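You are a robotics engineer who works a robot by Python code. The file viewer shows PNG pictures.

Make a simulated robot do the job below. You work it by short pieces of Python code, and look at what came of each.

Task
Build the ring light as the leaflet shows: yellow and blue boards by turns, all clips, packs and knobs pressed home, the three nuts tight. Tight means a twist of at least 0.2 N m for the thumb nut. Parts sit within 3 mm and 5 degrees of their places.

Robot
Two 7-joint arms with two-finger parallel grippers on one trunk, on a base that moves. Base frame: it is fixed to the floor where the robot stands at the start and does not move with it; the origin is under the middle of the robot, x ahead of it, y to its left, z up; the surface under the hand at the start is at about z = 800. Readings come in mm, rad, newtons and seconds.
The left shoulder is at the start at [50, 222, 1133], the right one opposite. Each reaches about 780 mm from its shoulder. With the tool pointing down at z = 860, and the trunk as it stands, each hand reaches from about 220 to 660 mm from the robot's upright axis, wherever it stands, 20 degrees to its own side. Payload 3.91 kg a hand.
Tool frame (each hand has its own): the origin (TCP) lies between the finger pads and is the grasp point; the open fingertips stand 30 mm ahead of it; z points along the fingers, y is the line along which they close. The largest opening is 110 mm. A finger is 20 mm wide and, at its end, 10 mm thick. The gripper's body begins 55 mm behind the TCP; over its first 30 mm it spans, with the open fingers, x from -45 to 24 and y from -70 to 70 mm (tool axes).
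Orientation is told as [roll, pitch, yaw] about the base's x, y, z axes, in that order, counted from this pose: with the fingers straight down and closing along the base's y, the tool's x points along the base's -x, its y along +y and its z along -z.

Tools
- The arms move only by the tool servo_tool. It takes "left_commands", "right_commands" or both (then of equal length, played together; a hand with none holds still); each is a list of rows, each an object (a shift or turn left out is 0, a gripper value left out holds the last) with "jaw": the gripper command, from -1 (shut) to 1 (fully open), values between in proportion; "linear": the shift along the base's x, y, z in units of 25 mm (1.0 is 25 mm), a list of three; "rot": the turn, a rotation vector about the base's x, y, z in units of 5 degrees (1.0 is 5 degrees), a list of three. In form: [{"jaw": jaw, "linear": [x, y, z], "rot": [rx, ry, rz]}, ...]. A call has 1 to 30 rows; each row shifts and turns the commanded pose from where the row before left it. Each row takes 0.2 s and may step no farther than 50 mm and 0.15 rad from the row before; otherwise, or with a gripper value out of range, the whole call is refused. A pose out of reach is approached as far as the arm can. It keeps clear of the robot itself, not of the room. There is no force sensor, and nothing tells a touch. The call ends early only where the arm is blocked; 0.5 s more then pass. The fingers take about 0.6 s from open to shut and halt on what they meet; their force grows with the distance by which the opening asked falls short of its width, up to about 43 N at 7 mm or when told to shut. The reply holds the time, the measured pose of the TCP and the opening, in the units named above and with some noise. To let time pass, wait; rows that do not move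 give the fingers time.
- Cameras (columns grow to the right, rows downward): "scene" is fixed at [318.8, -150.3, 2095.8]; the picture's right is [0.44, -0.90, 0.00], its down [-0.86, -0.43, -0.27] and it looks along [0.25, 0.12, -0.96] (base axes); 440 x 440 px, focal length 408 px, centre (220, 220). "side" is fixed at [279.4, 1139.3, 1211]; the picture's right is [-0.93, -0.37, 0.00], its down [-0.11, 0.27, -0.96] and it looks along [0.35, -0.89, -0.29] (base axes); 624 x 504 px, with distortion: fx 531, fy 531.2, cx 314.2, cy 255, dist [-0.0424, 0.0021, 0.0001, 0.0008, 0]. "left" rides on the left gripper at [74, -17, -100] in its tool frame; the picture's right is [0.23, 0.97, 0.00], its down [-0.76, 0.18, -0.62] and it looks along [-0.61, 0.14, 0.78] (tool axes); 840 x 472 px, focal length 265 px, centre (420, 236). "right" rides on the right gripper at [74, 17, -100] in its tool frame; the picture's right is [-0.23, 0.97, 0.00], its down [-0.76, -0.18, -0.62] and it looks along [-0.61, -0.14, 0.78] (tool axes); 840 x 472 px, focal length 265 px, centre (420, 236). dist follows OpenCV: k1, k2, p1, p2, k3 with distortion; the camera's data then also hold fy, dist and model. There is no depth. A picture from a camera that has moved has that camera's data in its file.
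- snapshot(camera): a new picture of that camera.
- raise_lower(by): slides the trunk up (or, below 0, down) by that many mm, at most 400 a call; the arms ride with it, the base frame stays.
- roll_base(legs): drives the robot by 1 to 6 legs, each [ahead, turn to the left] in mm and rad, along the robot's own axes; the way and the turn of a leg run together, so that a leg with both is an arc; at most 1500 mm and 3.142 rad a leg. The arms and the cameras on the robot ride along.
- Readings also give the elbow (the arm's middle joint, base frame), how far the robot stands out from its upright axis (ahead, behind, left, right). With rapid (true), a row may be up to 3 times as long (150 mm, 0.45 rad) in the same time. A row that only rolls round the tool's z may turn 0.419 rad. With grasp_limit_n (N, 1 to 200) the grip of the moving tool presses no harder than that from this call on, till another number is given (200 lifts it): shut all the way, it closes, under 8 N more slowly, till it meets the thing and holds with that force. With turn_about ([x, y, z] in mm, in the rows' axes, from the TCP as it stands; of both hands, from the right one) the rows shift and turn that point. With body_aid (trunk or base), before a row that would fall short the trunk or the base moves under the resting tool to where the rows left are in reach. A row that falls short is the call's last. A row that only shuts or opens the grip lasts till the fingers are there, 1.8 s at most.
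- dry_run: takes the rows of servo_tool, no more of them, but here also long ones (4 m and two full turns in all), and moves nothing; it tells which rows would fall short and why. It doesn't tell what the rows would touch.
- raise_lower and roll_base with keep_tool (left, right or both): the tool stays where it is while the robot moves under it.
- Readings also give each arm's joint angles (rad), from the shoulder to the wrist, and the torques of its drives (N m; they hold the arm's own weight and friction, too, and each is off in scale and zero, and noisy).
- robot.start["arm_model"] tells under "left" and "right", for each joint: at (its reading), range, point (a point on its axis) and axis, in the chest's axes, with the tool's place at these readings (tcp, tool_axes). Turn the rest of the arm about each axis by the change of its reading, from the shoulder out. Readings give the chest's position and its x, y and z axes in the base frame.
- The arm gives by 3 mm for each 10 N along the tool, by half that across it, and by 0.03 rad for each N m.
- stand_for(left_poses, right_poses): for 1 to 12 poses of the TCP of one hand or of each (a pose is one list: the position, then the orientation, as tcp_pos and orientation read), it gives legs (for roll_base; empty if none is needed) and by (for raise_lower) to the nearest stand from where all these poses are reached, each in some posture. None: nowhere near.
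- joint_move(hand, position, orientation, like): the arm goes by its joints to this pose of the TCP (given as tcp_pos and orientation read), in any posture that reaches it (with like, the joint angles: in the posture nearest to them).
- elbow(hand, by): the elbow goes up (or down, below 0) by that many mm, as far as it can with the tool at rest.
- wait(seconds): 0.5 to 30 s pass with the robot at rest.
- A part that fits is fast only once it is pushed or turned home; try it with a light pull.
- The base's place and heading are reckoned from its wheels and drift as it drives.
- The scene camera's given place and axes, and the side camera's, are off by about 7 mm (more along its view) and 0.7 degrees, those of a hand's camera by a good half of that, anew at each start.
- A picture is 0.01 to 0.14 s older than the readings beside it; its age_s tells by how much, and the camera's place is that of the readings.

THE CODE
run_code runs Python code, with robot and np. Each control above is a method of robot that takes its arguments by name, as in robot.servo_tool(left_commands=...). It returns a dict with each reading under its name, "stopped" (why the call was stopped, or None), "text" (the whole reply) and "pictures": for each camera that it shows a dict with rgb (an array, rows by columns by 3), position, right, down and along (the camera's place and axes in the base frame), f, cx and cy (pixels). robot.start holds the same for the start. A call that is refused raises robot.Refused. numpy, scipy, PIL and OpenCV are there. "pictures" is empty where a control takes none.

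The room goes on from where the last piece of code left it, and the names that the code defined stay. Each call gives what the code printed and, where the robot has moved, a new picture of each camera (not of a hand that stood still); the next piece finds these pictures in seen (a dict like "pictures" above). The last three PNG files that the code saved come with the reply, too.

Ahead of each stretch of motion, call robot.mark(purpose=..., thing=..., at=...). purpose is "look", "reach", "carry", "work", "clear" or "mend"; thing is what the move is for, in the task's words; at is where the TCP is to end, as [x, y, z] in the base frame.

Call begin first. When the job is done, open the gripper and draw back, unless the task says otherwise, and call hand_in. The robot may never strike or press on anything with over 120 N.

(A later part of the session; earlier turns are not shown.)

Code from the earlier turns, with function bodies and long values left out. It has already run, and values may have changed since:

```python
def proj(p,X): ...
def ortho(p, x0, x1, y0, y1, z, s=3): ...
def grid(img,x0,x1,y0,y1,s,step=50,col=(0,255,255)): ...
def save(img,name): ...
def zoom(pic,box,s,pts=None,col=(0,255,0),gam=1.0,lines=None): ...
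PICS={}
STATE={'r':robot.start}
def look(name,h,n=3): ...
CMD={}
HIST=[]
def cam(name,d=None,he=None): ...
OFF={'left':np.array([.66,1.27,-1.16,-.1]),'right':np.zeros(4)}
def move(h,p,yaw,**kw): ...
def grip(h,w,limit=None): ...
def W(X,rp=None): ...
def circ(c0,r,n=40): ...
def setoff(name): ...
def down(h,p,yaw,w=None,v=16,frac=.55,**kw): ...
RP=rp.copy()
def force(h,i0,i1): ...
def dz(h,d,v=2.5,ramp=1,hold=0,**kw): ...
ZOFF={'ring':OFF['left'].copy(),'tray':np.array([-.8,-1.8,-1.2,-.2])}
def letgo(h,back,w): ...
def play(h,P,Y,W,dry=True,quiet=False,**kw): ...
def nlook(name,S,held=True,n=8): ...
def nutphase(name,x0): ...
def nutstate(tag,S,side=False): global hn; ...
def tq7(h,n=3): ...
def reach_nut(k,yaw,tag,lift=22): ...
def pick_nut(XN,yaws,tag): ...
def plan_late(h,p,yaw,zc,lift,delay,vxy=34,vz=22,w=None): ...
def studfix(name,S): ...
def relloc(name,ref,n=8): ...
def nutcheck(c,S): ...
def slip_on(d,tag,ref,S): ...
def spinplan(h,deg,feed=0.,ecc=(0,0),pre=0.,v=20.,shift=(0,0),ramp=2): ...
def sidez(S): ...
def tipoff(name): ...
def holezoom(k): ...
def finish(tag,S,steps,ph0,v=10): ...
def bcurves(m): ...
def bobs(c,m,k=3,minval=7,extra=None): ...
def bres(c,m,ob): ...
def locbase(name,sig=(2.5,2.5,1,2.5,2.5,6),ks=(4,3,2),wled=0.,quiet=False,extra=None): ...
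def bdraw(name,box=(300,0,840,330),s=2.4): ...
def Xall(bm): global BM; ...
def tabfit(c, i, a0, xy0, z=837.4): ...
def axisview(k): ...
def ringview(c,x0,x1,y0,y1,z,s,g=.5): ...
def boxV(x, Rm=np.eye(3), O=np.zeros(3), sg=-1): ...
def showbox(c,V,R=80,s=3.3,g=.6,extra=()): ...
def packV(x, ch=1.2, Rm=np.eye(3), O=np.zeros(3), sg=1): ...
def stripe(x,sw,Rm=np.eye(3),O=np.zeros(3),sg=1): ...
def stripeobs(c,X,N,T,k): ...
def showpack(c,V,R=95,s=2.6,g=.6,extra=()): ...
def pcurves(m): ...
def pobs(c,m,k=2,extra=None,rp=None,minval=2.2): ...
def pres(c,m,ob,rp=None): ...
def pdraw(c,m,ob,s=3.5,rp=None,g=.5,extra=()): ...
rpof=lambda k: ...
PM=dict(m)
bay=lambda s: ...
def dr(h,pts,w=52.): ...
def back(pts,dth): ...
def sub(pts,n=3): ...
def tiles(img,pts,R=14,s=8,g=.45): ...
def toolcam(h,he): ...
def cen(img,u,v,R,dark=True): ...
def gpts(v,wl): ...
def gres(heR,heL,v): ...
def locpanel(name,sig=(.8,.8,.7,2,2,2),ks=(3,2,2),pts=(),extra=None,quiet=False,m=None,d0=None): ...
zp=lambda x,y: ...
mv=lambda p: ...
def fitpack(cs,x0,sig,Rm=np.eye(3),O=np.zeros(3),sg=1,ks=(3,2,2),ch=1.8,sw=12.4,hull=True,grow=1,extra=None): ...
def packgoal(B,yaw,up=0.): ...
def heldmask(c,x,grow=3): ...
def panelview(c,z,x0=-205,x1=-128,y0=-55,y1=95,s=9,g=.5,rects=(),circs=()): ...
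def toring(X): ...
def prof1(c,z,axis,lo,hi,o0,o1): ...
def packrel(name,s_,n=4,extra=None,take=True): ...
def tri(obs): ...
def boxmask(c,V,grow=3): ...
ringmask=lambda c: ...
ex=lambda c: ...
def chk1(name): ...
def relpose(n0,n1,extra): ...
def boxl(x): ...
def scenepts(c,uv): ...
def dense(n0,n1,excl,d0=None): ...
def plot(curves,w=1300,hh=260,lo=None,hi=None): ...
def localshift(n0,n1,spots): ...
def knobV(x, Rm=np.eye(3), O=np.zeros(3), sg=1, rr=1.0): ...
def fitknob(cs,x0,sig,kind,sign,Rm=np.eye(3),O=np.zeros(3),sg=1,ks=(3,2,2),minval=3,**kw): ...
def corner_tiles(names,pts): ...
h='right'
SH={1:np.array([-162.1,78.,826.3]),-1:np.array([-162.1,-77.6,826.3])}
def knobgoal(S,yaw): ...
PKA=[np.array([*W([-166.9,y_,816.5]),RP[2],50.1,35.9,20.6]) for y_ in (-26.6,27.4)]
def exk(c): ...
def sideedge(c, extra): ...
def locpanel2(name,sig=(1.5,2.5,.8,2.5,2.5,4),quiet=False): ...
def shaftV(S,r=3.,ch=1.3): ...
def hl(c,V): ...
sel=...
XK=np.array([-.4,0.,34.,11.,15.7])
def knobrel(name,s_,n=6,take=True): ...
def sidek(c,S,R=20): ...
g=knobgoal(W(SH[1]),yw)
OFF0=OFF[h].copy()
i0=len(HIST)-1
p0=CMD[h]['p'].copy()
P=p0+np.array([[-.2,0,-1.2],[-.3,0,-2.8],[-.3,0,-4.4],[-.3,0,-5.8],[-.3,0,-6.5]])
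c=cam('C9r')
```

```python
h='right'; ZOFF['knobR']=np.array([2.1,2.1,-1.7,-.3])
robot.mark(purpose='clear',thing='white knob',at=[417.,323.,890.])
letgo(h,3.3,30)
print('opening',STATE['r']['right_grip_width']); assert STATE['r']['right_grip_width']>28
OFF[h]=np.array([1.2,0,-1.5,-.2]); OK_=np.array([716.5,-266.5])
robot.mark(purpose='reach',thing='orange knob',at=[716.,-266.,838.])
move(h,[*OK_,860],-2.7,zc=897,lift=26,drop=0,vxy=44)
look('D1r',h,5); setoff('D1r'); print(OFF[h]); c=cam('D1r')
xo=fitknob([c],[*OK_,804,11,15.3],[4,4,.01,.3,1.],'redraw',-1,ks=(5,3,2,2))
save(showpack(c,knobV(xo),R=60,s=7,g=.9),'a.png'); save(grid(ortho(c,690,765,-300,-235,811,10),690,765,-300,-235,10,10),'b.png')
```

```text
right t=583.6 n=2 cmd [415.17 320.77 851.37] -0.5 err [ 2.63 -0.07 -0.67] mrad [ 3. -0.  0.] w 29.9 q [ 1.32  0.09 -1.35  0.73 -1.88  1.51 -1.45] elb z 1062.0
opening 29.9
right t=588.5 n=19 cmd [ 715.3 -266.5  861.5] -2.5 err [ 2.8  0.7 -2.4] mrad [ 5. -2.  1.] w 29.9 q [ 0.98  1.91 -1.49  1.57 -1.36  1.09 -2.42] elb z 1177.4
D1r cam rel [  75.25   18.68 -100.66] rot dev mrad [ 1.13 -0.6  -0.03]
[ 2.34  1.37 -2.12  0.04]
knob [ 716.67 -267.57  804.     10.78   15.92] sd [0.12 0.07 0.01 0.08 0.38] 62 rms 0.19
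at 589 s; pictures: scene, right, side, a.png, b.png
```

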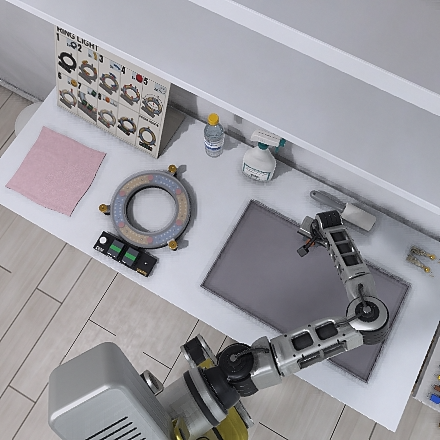

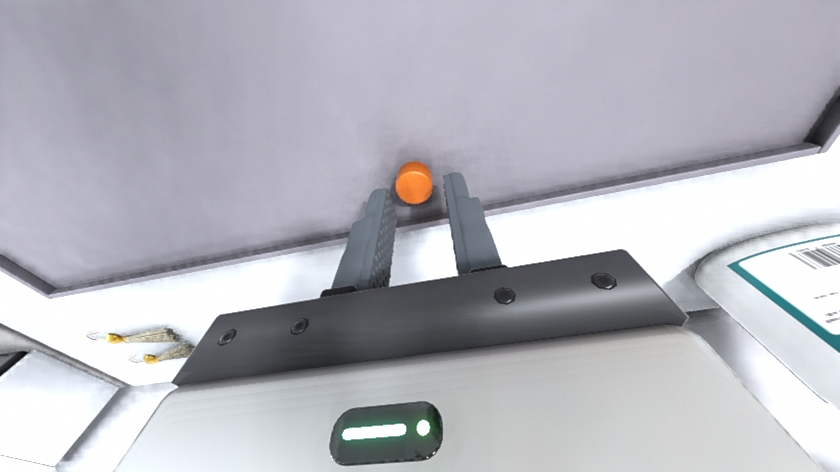

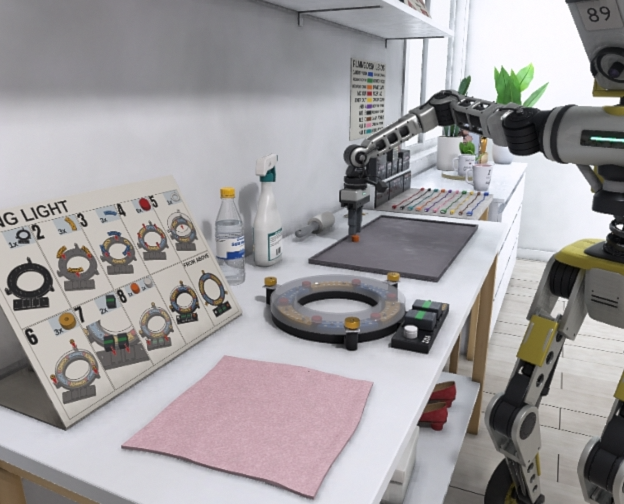

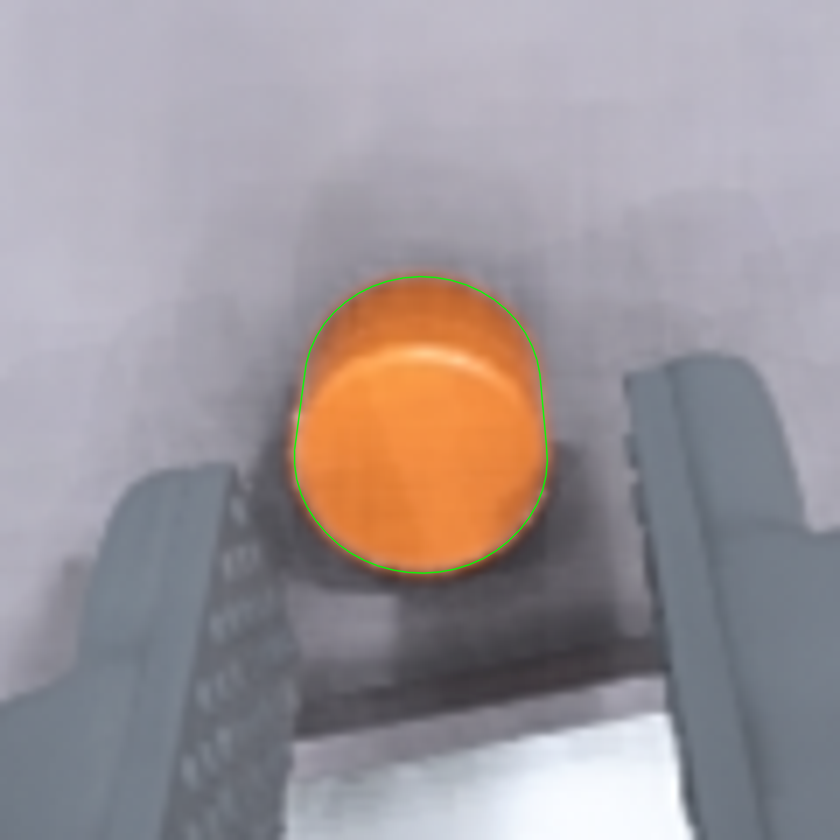

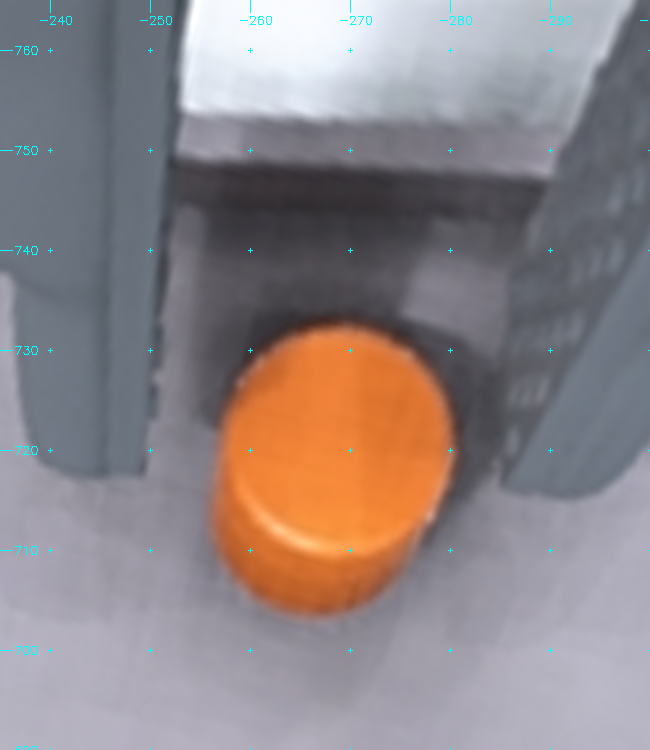

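```python
down(h,[xo[0],xo[1],838.9],CMD[h]['yaw']+OFF[h][3],v=8,frac=.45)
look('D2r',h,4); c=cam('D2r'); xo2=fitknob([c],xo,[3,3,.01,.1,.3],'redraw',-1,ks=(3,2,2)); kt=c['R'].T@(xo2[:3]-c['tcp']); print('tcp',c['tcp'],'knob in tool',kt)
assert abs(kt[0])<2.5 and abs(kt[1])<3
grip(h,0,limit=200)
look('D3r',h,8); c=cam('D3r'); zb=np.mean([c['tcp'][2],cam('D2r')['tcp'][2],838.9])-804.1; print(zb)
XO=fitknob([c],[kt[0],0.,zb,10.9,15.7],[3,.5,.01,.2,.5],'redraw',-1,Rm=c['R'],O=c['tcp'],sg=-1,ks=(3,2,2),usemask=False)
save(showpack(c,knobV(XO,c['R'],c['tcp'],-1),R=40,s=10,g=.9),'a.png')
```

```text
right t=589.7 n=4 cmd [ 714.33 -268.94  841.02] -2.5 err [ 1.77  0.74 -0.72] mrad [ 3. -2.  1.] w 29.9 q [ 0.96  1.88 -1.54  1.55 -1.35  1.03 -2.43] elb z 1175.1
D2r cam rel [ 73.12  17.76 -99.99] rot dev mrad [ 1.18 -1.2   1.7 ]
knob [ 715.76 -268.78  804.     10.78   16.03] sd [0.09 0.05 0.01 0.05 0.2 ] 66 rms 0.20
tcp [ 716.48 -267.96  840.32] knob in tool [ 0.78 -0.94 36.32]
right t=590.3 n=1 cmd [ 714.33 -268.94  841.02] -2.5 err [ 1.47  0.44 -0.82] mrad [ 3. -2.  1.] w 20.9 q [ 0.96  1.89 -1.54  1.55 -1.35  1.03 -2.43] elb z 1175.1
D3r cam rel [ 73.12  17.86 -99.99] rot dev mrad [ 1.29 -1.09  1.56]
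35.71340412253585
knob [ 0.68  0.05 35.71 10.6  16.63] sd [0.14 0.06 0.01 0.11 0.36] 68 rms 0.51
at 590 s; pictures: scene, right, side, a.png
```

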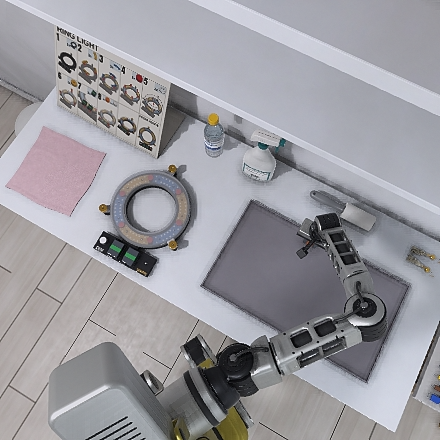

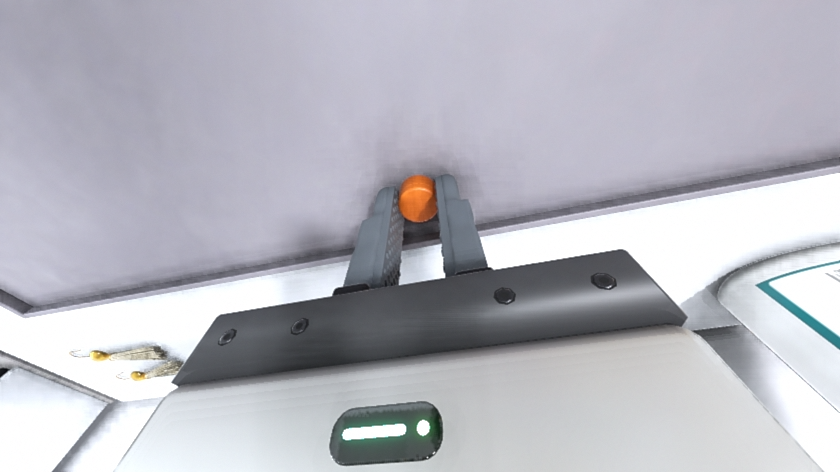

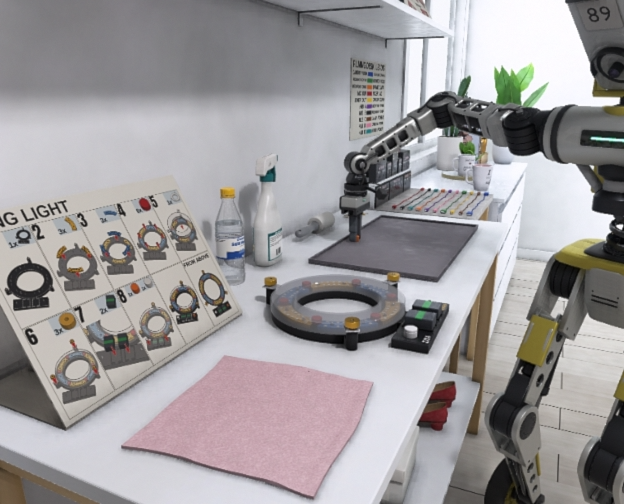

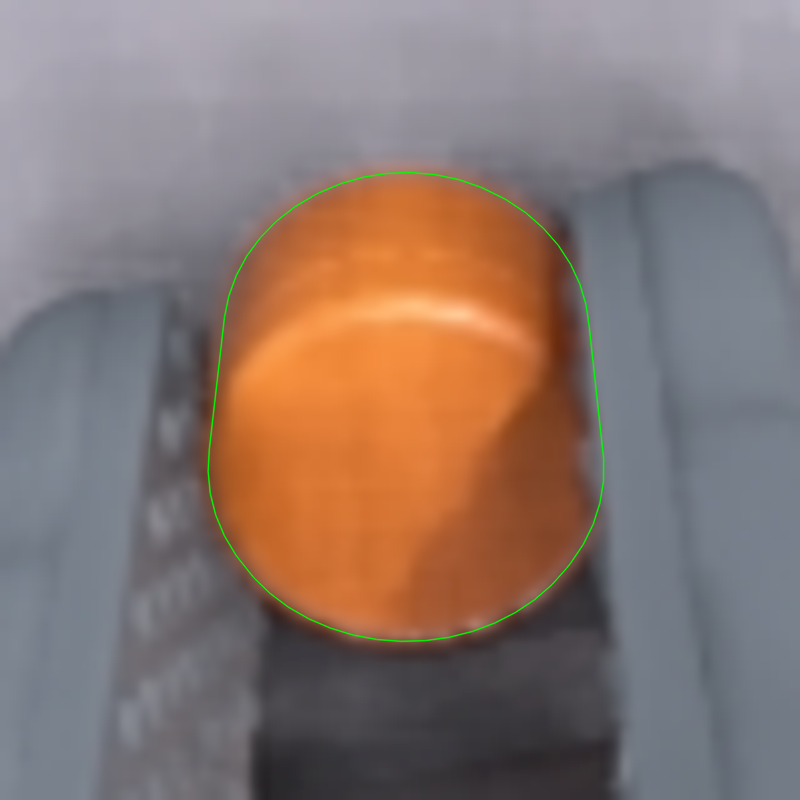

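```python
h='right'; XKW=XK.copy(); XK=np.array([.9,0.,35.3,11.,15.7]); yw=RP[2]
OFF[h]=np.array([2.5,2.9,-1.2,0.]); SH[-1]=np.array([-162.2,-77.5,826.3])
g=knobgoal(W(SH[-1]),yw); robot.mark(purpose='carry',thing='orange knob',at=[float(v) for v in g-[0,0,10]])
move(h,g+[0,0,34],yw,zc=897,lift=16,drop=0,vxy=42)
WKV=knobV(np.r_[W([-162.,77.8,816.3]),11,15.7])
def exk(c): return boxmask(c,knobV(XK,c['R'],c['tcp'],-1),3)|boxmask(c,packV(PKA[0],.5),3)|boxmask(c,packV(PKA[1],.5),3)|boxmask(c,WKV,3)
e=knobrel('D4r',-1,n=24); c=cam('D4r')
u=proj(c,W(SH[-1]))[0].astype(int)
im1=zoom(c,(u[0]-11,u[1]-13,u[0]+11,u[1]+9),28,gam=.5); im2=zoom(c,(u[0]-11,u[1]-13,u[0]+11,u[1]+9),28,gam=.5,lines=[hl(c,shaftV(W(SH[-1]))),proj(c,circ(W(SH[-1]),1.7))])
save(np.hstack([im1,im2]),'b.png'); save(pdraw(c,PM,PICS['D4r']['pob'],3.2,extra=[hl(c,knobV(XK,c['R'],c['tcp'],-1))]),'a.png')
for kind,sg_ in (('gray',0),('redraw',-1)): fitknob([c],XK,[3,.3,.01,.01,1.5],kind,sg_,Rm=c['R'],O=c['tcp'],sg=-1,ks=(2,2,2),usemask=False,extra=sel)
save(np.hstack([zoom(cam('C7r'),(385,160,455,240),8,gam=.6,lines=[hl(cam('C7r'),knobV(XKW,cam('C7r')['R'],cam('C7r')['tcp'],-1))]),zoom(c,(385,160,455,240),8,gam=.6,lines=[hl(c,knobV(XK,c['R'],c['tcp'],-1))])]),'c.png')
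```

```text
right t=594.1 n=17 cmd [414.55 164.49 896.8 ] -0.5 err [ 3.65 -0.59  1.3 ] mrad [ 7. -1. -3.] w 20.9 q [ 1.22  0.67 -1.26  1.76 -1.82  1.7  -1.03] elb z 1051.9
D4r cam rel [  75.09   16.11 -101.46] rot dev mrad [-0.34  1.25 -0.96]
D4r d [-0.99  1.84 -1.04 -1.37  0.02  1.78] sd [0.25 0.29 0.36] n 80 [] rms 0.10 tcp ring [-161.59  -79.5   897.62]
D4r knob bottom - shaft tip [-0.27 -1.79 36.02] tilt mrad [ 6. -0.] OFF [ 2.2   0.91  0.82 -0.04]
knob [ 1.   -0.12 35.3  11.   15.37] sd [0.08 0.11 0.01 0.01 0.24] 28 rms 0.40
knob [ 0.75 -0.02 35.3  11.   15.19] sd [0.08 0.09 0.01 0.01 0.17] 32 rms 0.13
at 594 s; pictures: scene, right, side, b.png, a.png, c.png
```

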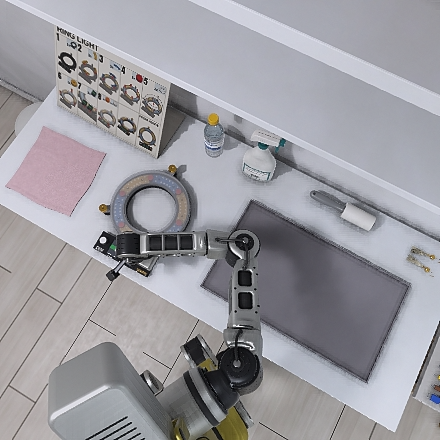

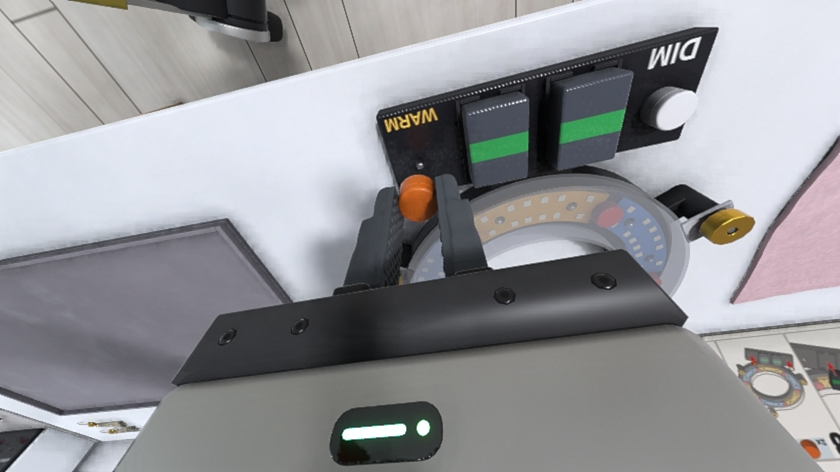

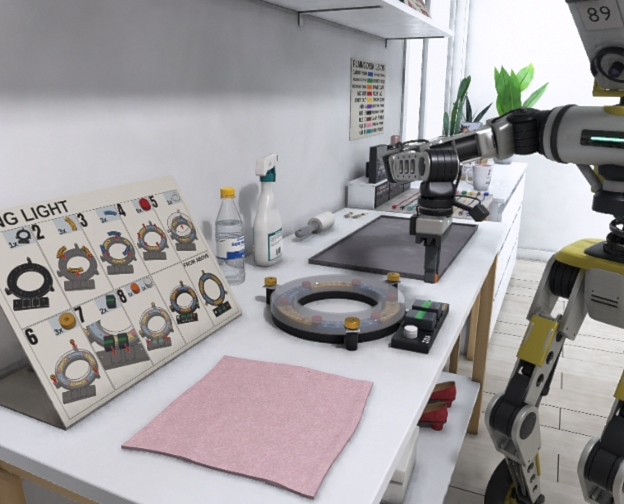

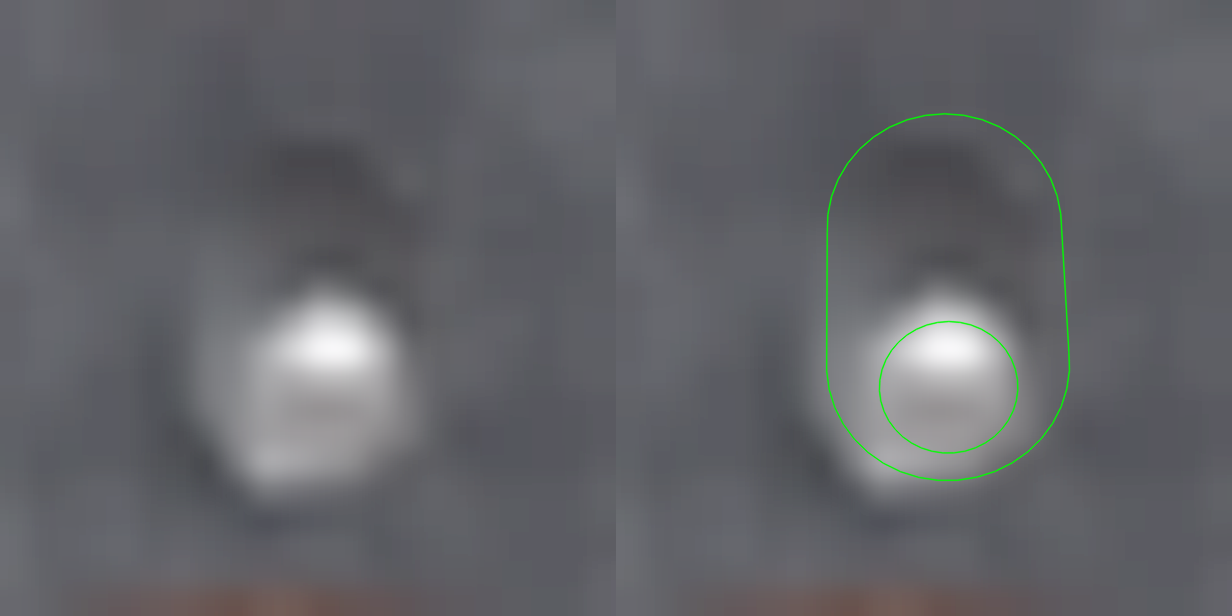

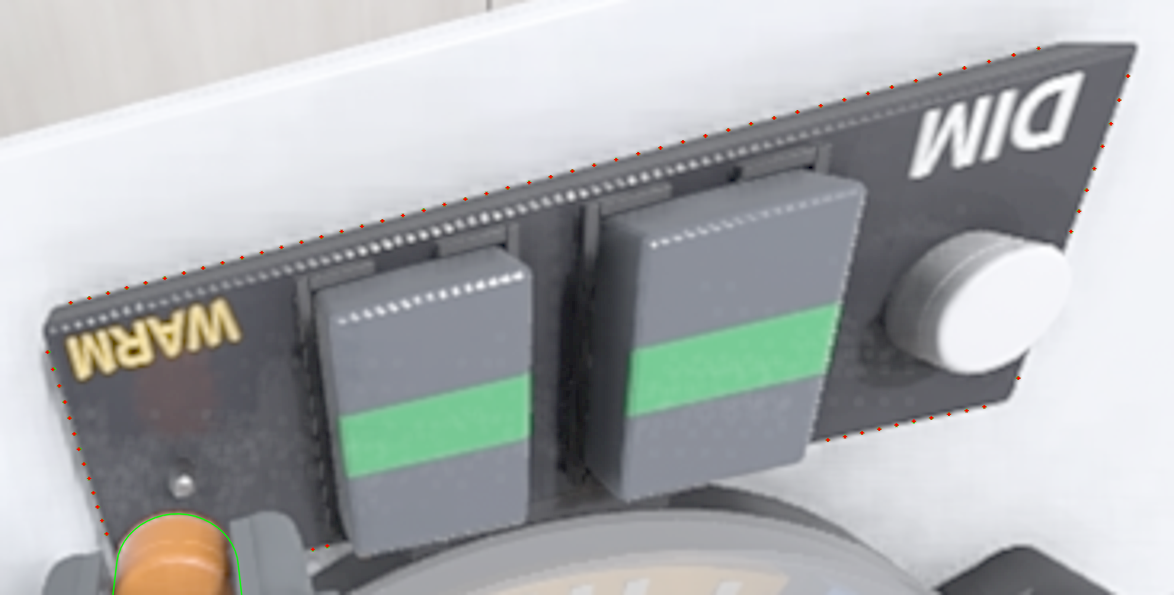

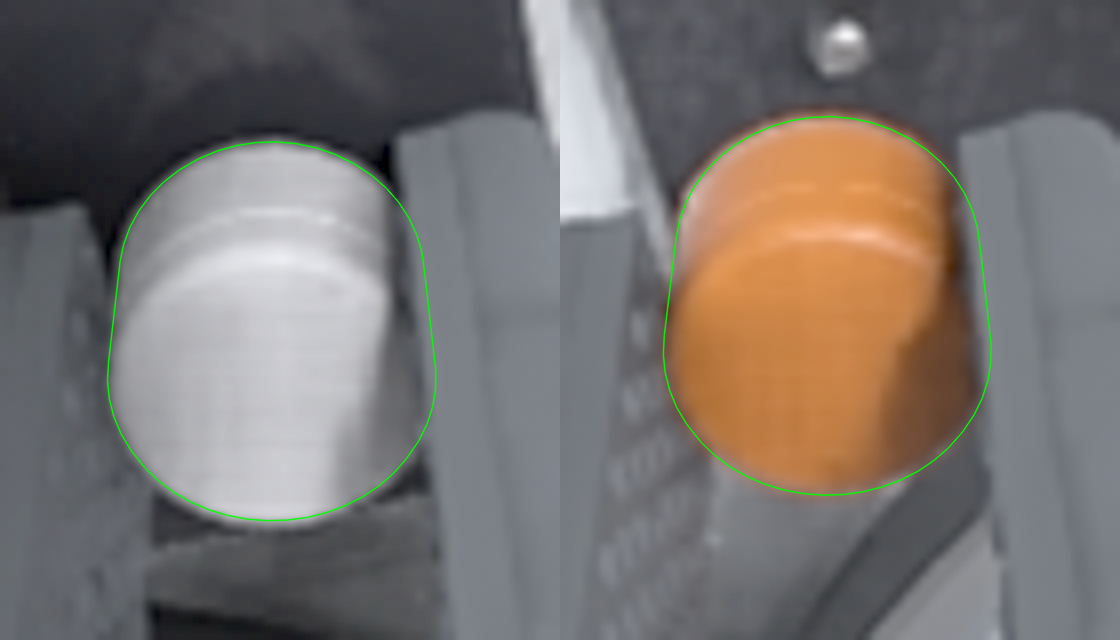

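```python
SH[-1]=np.array([-162.0,-77.7,826.3]); g=knobgoal(W(SH[-1]),yw)
OFF[h][:3]=[2.0,1.6,-.9]
down(h,g+[0,0,4.2],yw,v=9,frac=.45)
e=knobrel('D5r',-1,n=10); c=cam('D5r'); save(sidek(c,W(SH[-1])),'b.png')
```

```text
right t=595.6 n=6 cmd [415.25 165.59 866.7 ] -0.5 err [ 2.15 -0.89 -0.8 ] mrad [-1. -1. -2.] w 20.9 q [ 1.18  0.65 -1.3   1.72 -1.88  1.64 -1.05] elb z 1041.5
D5r cam rel [  74.2    19.46 -100.19] rot dev mrad [ 1.85 -3.11 -0.88]
D5r d [ 0.09  2.49  0.35  0.72 -0.33  0.61] sd [0.19 0.24 0.34] n 72 [] rms 0.09 tcp ring [-160.88  -76.74  866.38]
D5r knob bottom - shaft tip [0.33 0.92 4.78] tilt mrad [-1. -3.] OFF [ 2.23  2.56 -0.32 -0.03]
at 596 s; pictures: scene, right, side, b.png
```

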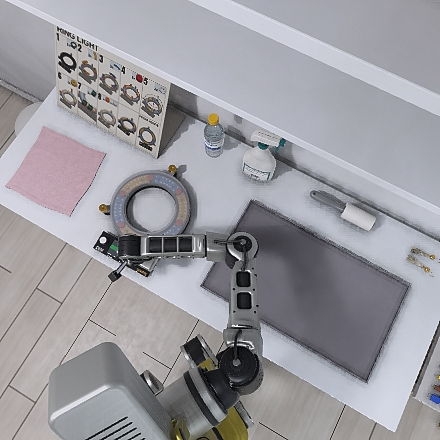

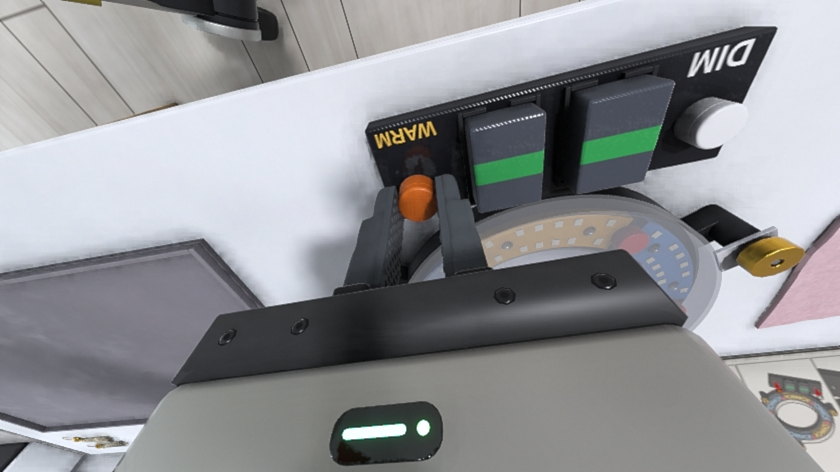

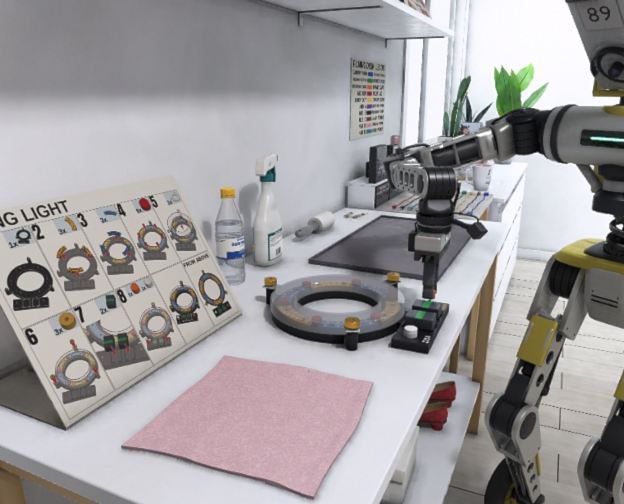

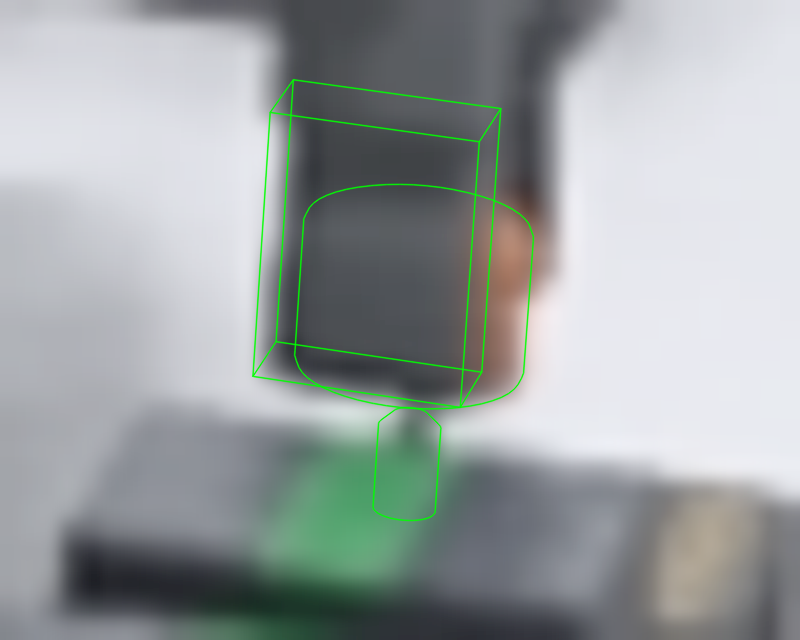

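```python
down(h,g+[0,0,2.0],CMD[h]['yaw']+OFF[h][3],v=1.6,frac=.8,dry=False)
e=knobrel('D6r',-1,n=10); c=cam('D6r'); save(sidek(c,W(SH[-1])),'b.png')
```

```text
right t=596.4 n=2 cmd [415.02 164.63 863.92] -0.5 err [ 1.98  0.17 -1.12] mrad [ 1. -1. -4.] w 20.9 q [ 1.17  0.65 -1.3   1.73 -1.88  1.64 -1.04] elb z 1043.4
D6r cam rel [  73.71   17.52 -100.46] rot dev mrad [ 1.91 -1.81 -2.35]
D6r d [-0.36  1.75  0.32  0.63 -0.26  1.12] sd [0.18 0.23 0.34] n 71 [] rms 0.08 tcp ring [-161.55  -78.15  863.34]
D6r knob bottom - shaft tip [-0.38 -0.43  1.74] tilt mrad [ 1. -2.] OFF [ 1.78  2.11 -0.58 -0.08]
at 596 s; pictures: scene, side, b.png
```

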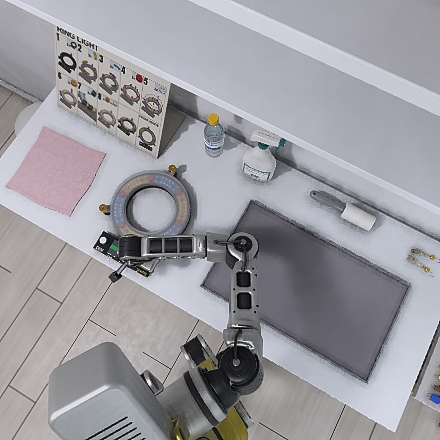

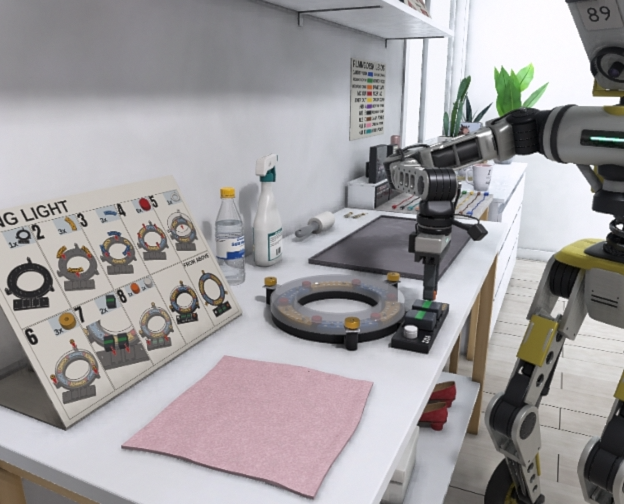

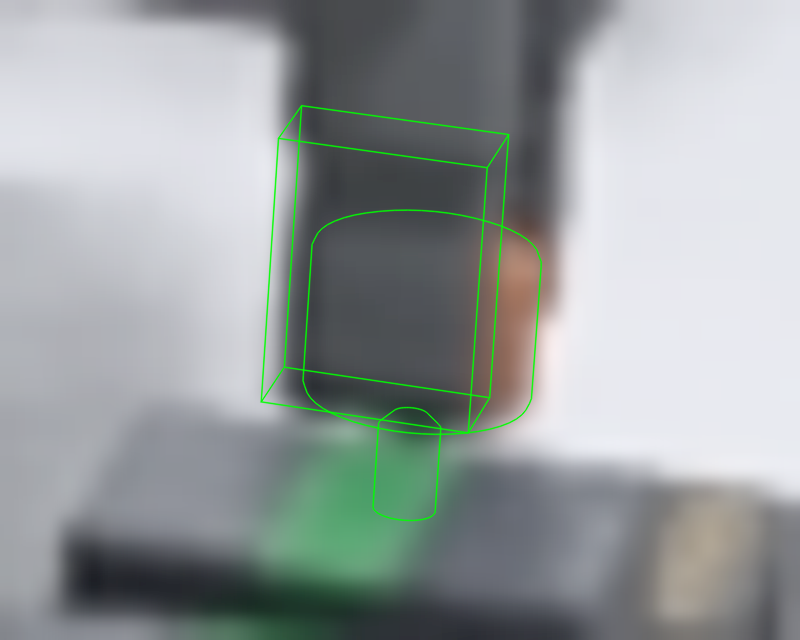

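```python
robot.mark(purpose='work',thing='orange knob',at=[float(v) for v in g-[0,0,10]])
OFF0=OFF[h].copy(); OFF0[2]=-.8; i0=len(HIST)-1
p0=CMD[h]['p'].copy(); P=p0+np.array([[.3,.3,-.7],[.4,.35,-2.0],[.4,.35,-3.5],[.4,.35,-4.8],[.4,.35,-5.5]])
play(h,P,np.full(len(P),CMD[h]['yaw']),np.zeros(len(P)),dry=False)
e=knobrel('D7r',-1,n=6); print('give',OFF[h][2]-OFF0[2],'F',force(h,i0,-1))
```

```text
right t=597.6 n=5 cmd [415.42 164.98 858.42] -0.5 err [ 1.98 -0.08 -1.82] mrad [-1. -3. -2.] w 20.9 q [ 1.16  0.65 -1.31  1.72 -1.89  1.63 -1.05] elb z 1038.6
D7r cam rel [  74.08   17.96 -101.64] rot dev mrad [ 0.73 -0.28  0.46]
D7r d [-0.79  1.99  0.91  1.31 -0.18  1.14] sd [0.17 0.23 0.34] n 71 [] rms 0.08 tcp ring [-161.77  -77.64  858.17]
D7r knob bottom - shaft tip [-0.55  0.06 -3.43] tilt mrad [-0. -3.] OFF [ 1.16  2.27 -0.25 -0.04]
give 0.5547819164038856 F [-0.49  0.    0.18  0.07  0.02 -0.01]
at 598 s; pictures: scene, right, side
```

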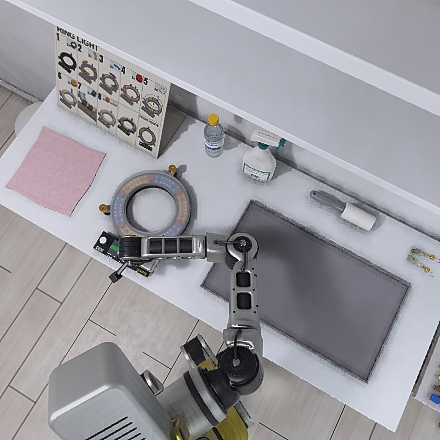

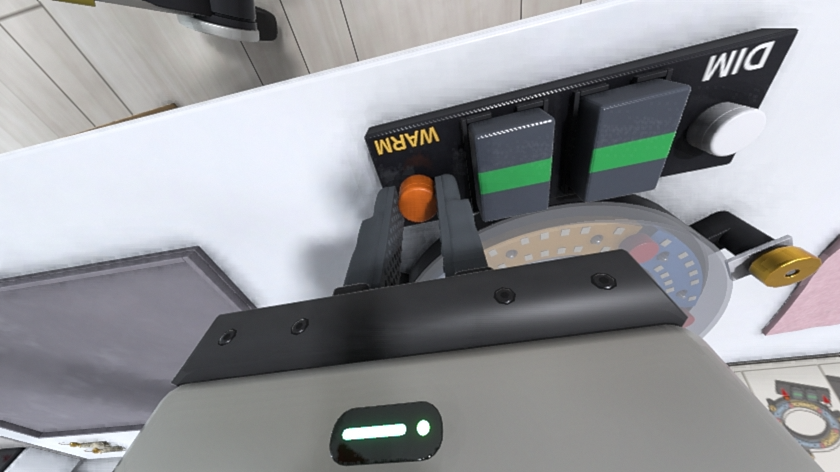

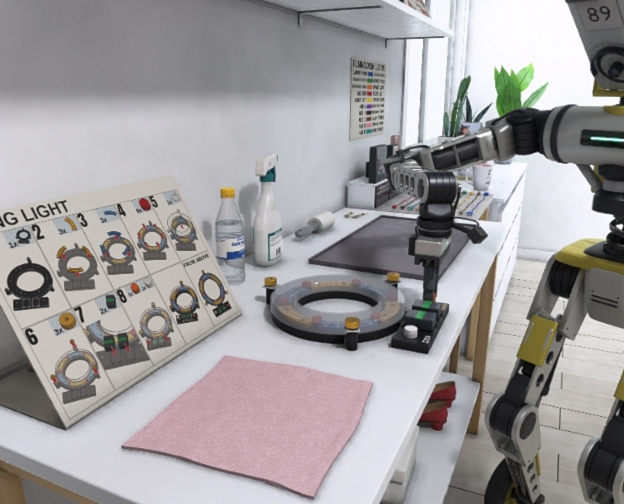

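```python
dz(h,-14.4,v=2.6,hold=1)
e=knobrel('D8r',-1,n=6); print('give',OFF[h][2]-OFF0[2],'F',force(h,i0,-1)); c=cam('D8r')
fitknob([c],XK,[3,.3,.01,.01,1.5],'redraw',-1,Rm=c['R'],O=c['tcp'],sg=-1,ks=(2,2,2),usemask=False,extra=sel)
save(np.hstack([zoom(cam(n),(365,110,465,240),6,gam=.6) for n in ('D7r','D8r')]),'a.png')
```

```text
right t=599.2 n=8 cmd [415.42 164.98 844.02] -0.5 err [ 1.38 -0.58  7.58] mrad [ 2. -4. -4.] w 20.9 q [ 1.15  0.65 -1.31  1.71 -1.9   1.61 -1.05] elb z 1032.9
D8r cam rel [  72.89   16.63 -101.96] rot dev mrad [-0.05 -0.83 -0.36]
D8r d [-0.3   2.76 -0.7  -1.03 -0.5   2.  ] sd [0.16 0.2  0.29] n 74 [] rms 0.08 tcp ring [-161.4   -77.88  851.7 ]
D8r knob bottom - shaft tip [-0.12 -0.15 -9.91] tilt mrad [ 1. -5.] OFF [ 1.53  2.03  7.68 -0.08]
give 8.477560203249642 F [ -0.65   5.39 -18.12   0.04   0.1   -0.01]
knob [ 0.68  0.   35.3  11.   15.56] sd [0.08 0.1  0.01 0.01 0.16] 32 rms 0.23
at 599 s; pictures: scene, right, side, a.png
```

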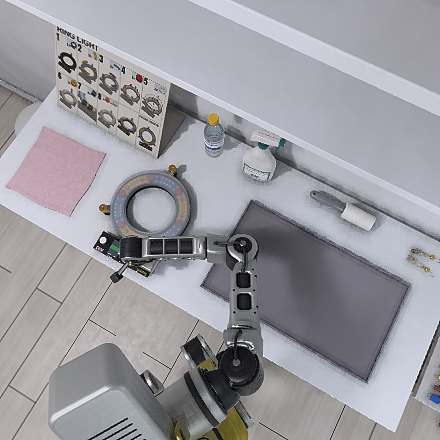

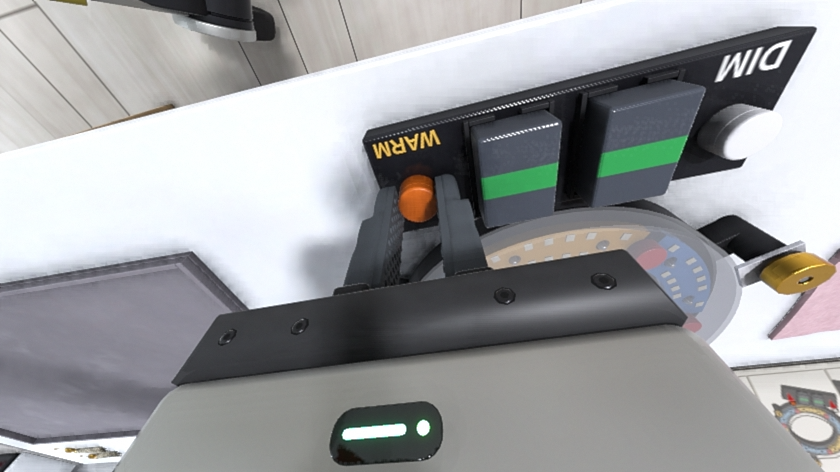

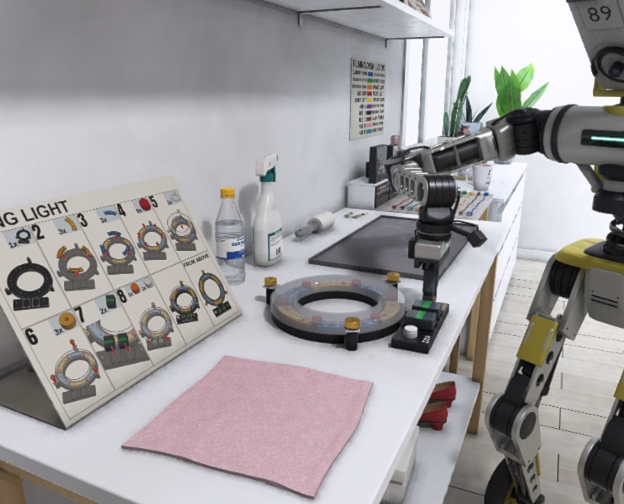

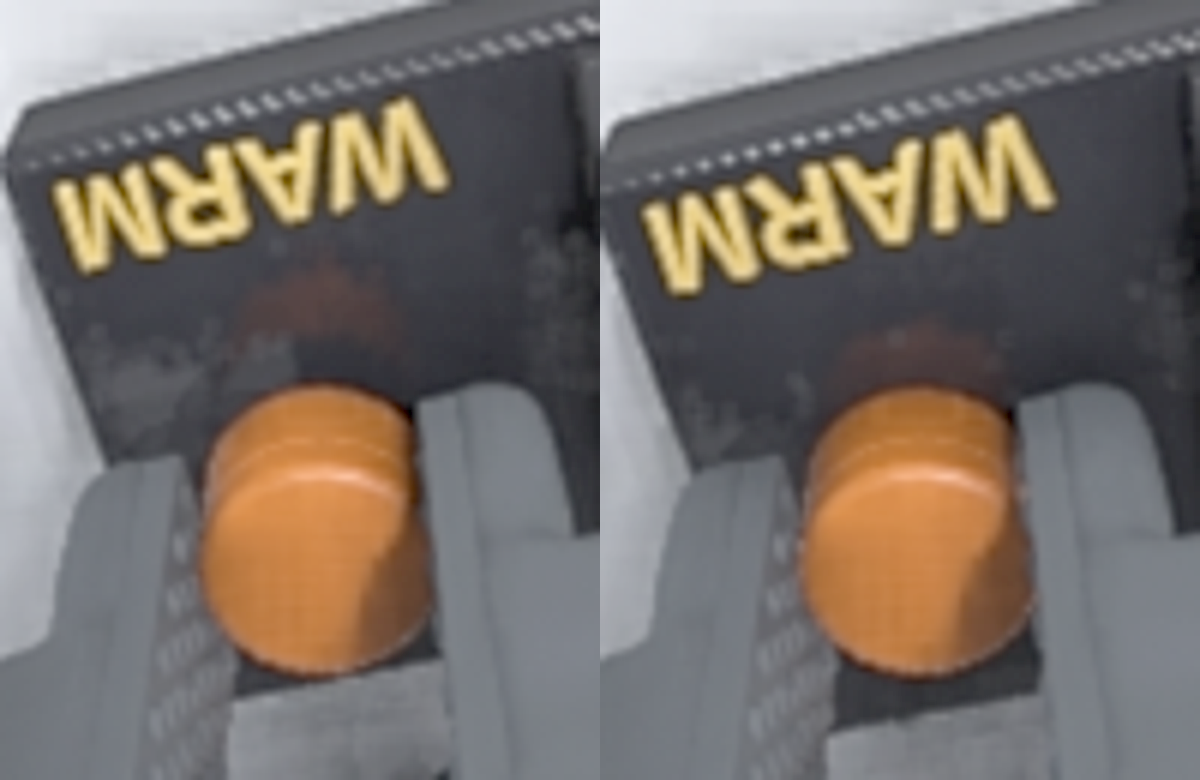

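```python
dz(h,11.9,v=2.7)
e=knobrel('D9r',-1,n=6); print('give',OFF[h][2]-OFF0[2],'F',force(h,i0,-1)); c=cam('D9r')
fitknob([c],XK,[3,.3,.01,.01,1.5],'redraw',-1,Rm=c['R'],O=c['tcp'],sg=-1,ks=(2,2,2),usemask=False,extra=sel)
save(np.hstack([zoom(cam(n),(365,110,465,240),6,gam=.6) for n in ('D8r','D9r')]),'a.png')
```

```text
right t=601.5 n=6 cmd [415.42 164.98 855.92] -0.5 err [ 0.78 -0.68 -0.42] mrad [-0. -4. -4.] w 20.9 q [ 1.16  0.65 -1.31  1.72 -1.89  1.62 -1.05] elb z 1038.7
D9r cam rel [  73.33   18.82 -100.39] rot dev mrad [ 1.38 -0.82 -0.51]
D9r d [-0.01  1.73 -0.3  -0.6  -0.35  1.88] sd [0.16 0.21 0.29] n 74 [] rms 0.08 tcp ring [-161.86  -78.16  855.38]
D9r knob bottom - shaft tip [-0.59 -0.51 -6.23] tilt mrad [-1. -5.] OFF [ 1.07  1.76 -0.54 -0.08]
give 0.26058147215683225 F [-1.64 -0.71 -0.36  0.11 -0.08 -0.04]
knob [ 0.74 -0.02 35.3  11.   15.56] sd [0.08 0.09 0.01 0.01 0.16] 32 rms 0.21
at 602 s; pictures: scene, right, side, a.png
```

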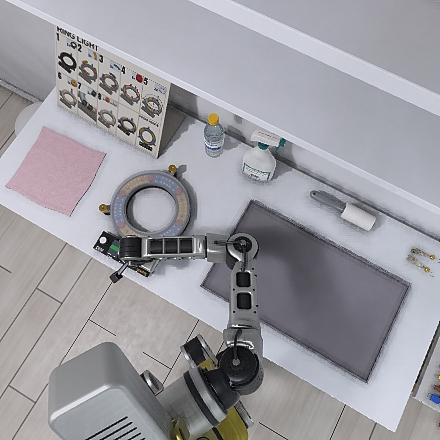

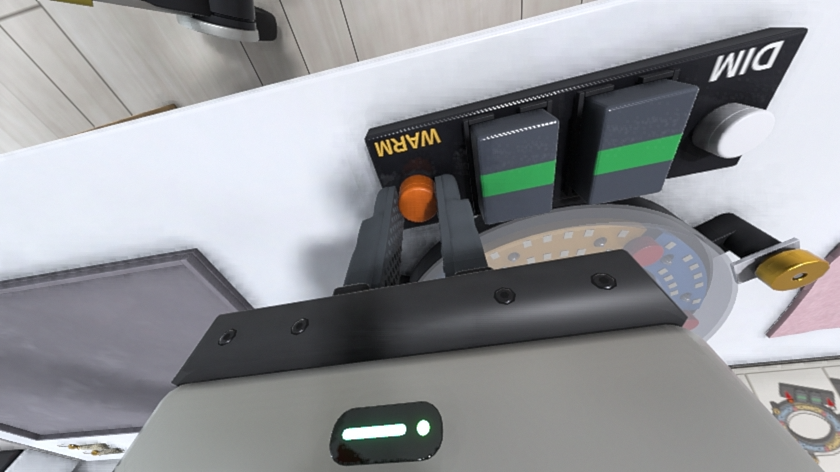

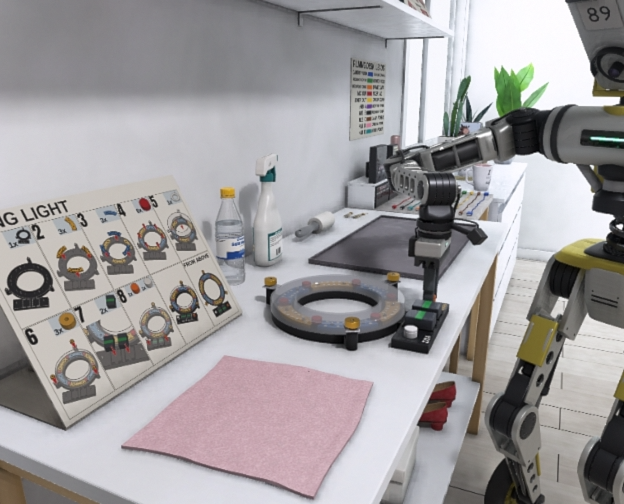

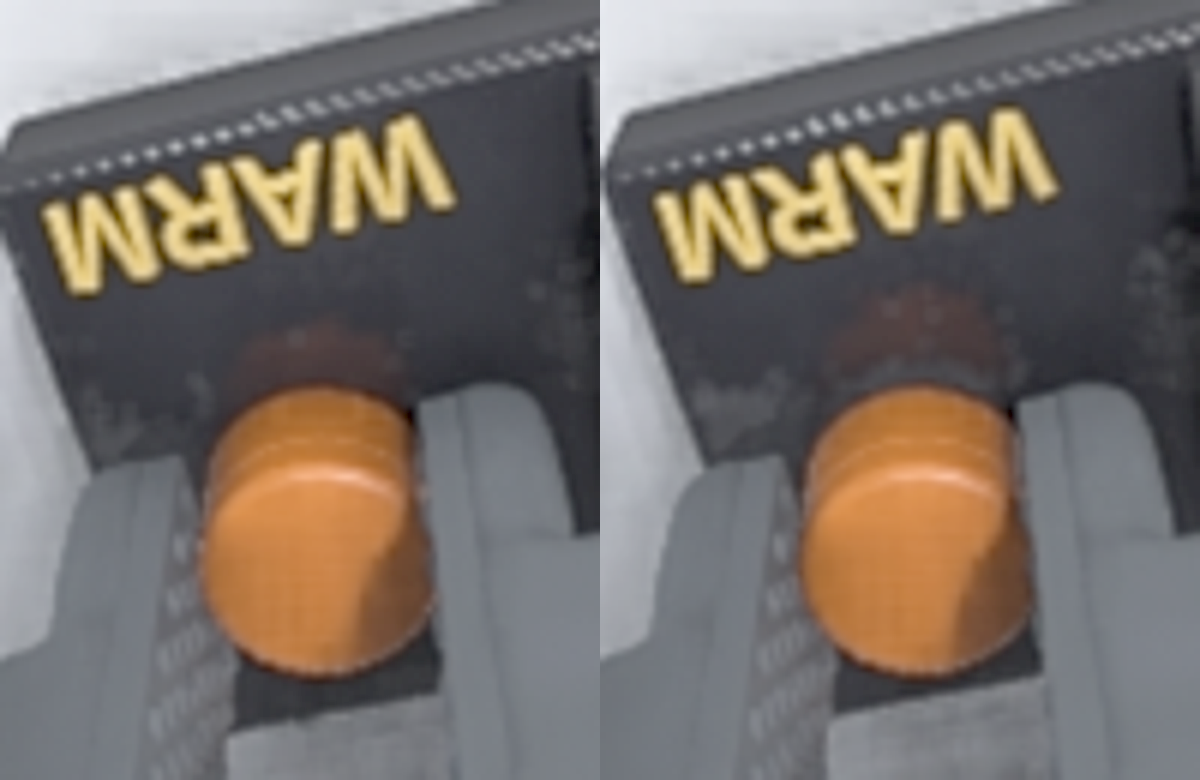

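```python
robot.mark(purpose='mend',thing='orange knob',at=[float(v) for v in g+[0,0,6]])
p0=CMD[h]['p'].copy(); P=p0+np.array([[.1,.1,2],[.3,.3,5.5],[.3,.3,9],[.3,.3,11.5],[.3,.3,12.3]])
play(h,P,np.full(len(P),CMD[h]['yaw']),np.zeros(len(P)),dry=False)
e=knobrel('Dar',-1,n=8); c=cam('Dar')
fitknob([c],XK,[3,.3,.01,.01,1.5],'redraw',-1,Rm=c['R'],O=c['tcp'],sg=-1,ks=(2,2,2),usemask=False,extra=sel)
print([ (round(x['t'],1),x['tq']) for x in HIST[-5:]])
```

```text
right t=602.8 n=5 cmd [415.72 165.28 868.22] -0.5 err [ 1.98 -1.28 -1.62] mrad [-2. -2. -4.] w 20.9 q [ 1.18  0.65 -1.3   1.73 -1.87  1.64 -1.04] elb z 1043.2
Dar cam rel [  74.52   17.8  -101.09] rot dev mrad [-1.48  0.75 -1.3 ]
Dar d [-0.58  2.52 -0.75 -0.75 -0.31  1.5 ] sd [0.19 0.24 0.35] n 72 [] rms 0.11 tcp ring [-161.44  -78.    866.26]
Dar knob bottom - shaft tip [-0.27 -0.37  4.66] tilt mrad [-2. -2.] OFF [ 1.19  1.62 -1.95 -0.08]
knob [ 0.8  -0.08 35.3  11.   15.18] sd [0.08 0.1  0.01 0.01 0.17] 32 rms 0.23
[(596.4, [16.55, -0.21, 3.94, 1.06, -0.22, 0.21, 0.13]), (597.6, [16.42, 0.27, 4.07, 1.43, -0.16, 0.06, 0.14]), (599.2, [8.02, -0.77, 0.7, -0.77, -0.55, -0.82, 0.13]), (601.5, [15.79, -0.18, 3.72, 1.95, -0.06, 0.1, 0.18]), (602.8, [17.37, 0.43, 4.11, 1.42, -0.11, 0.29, 0.13])]
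at 603 s; pictures: scene, right, side
```

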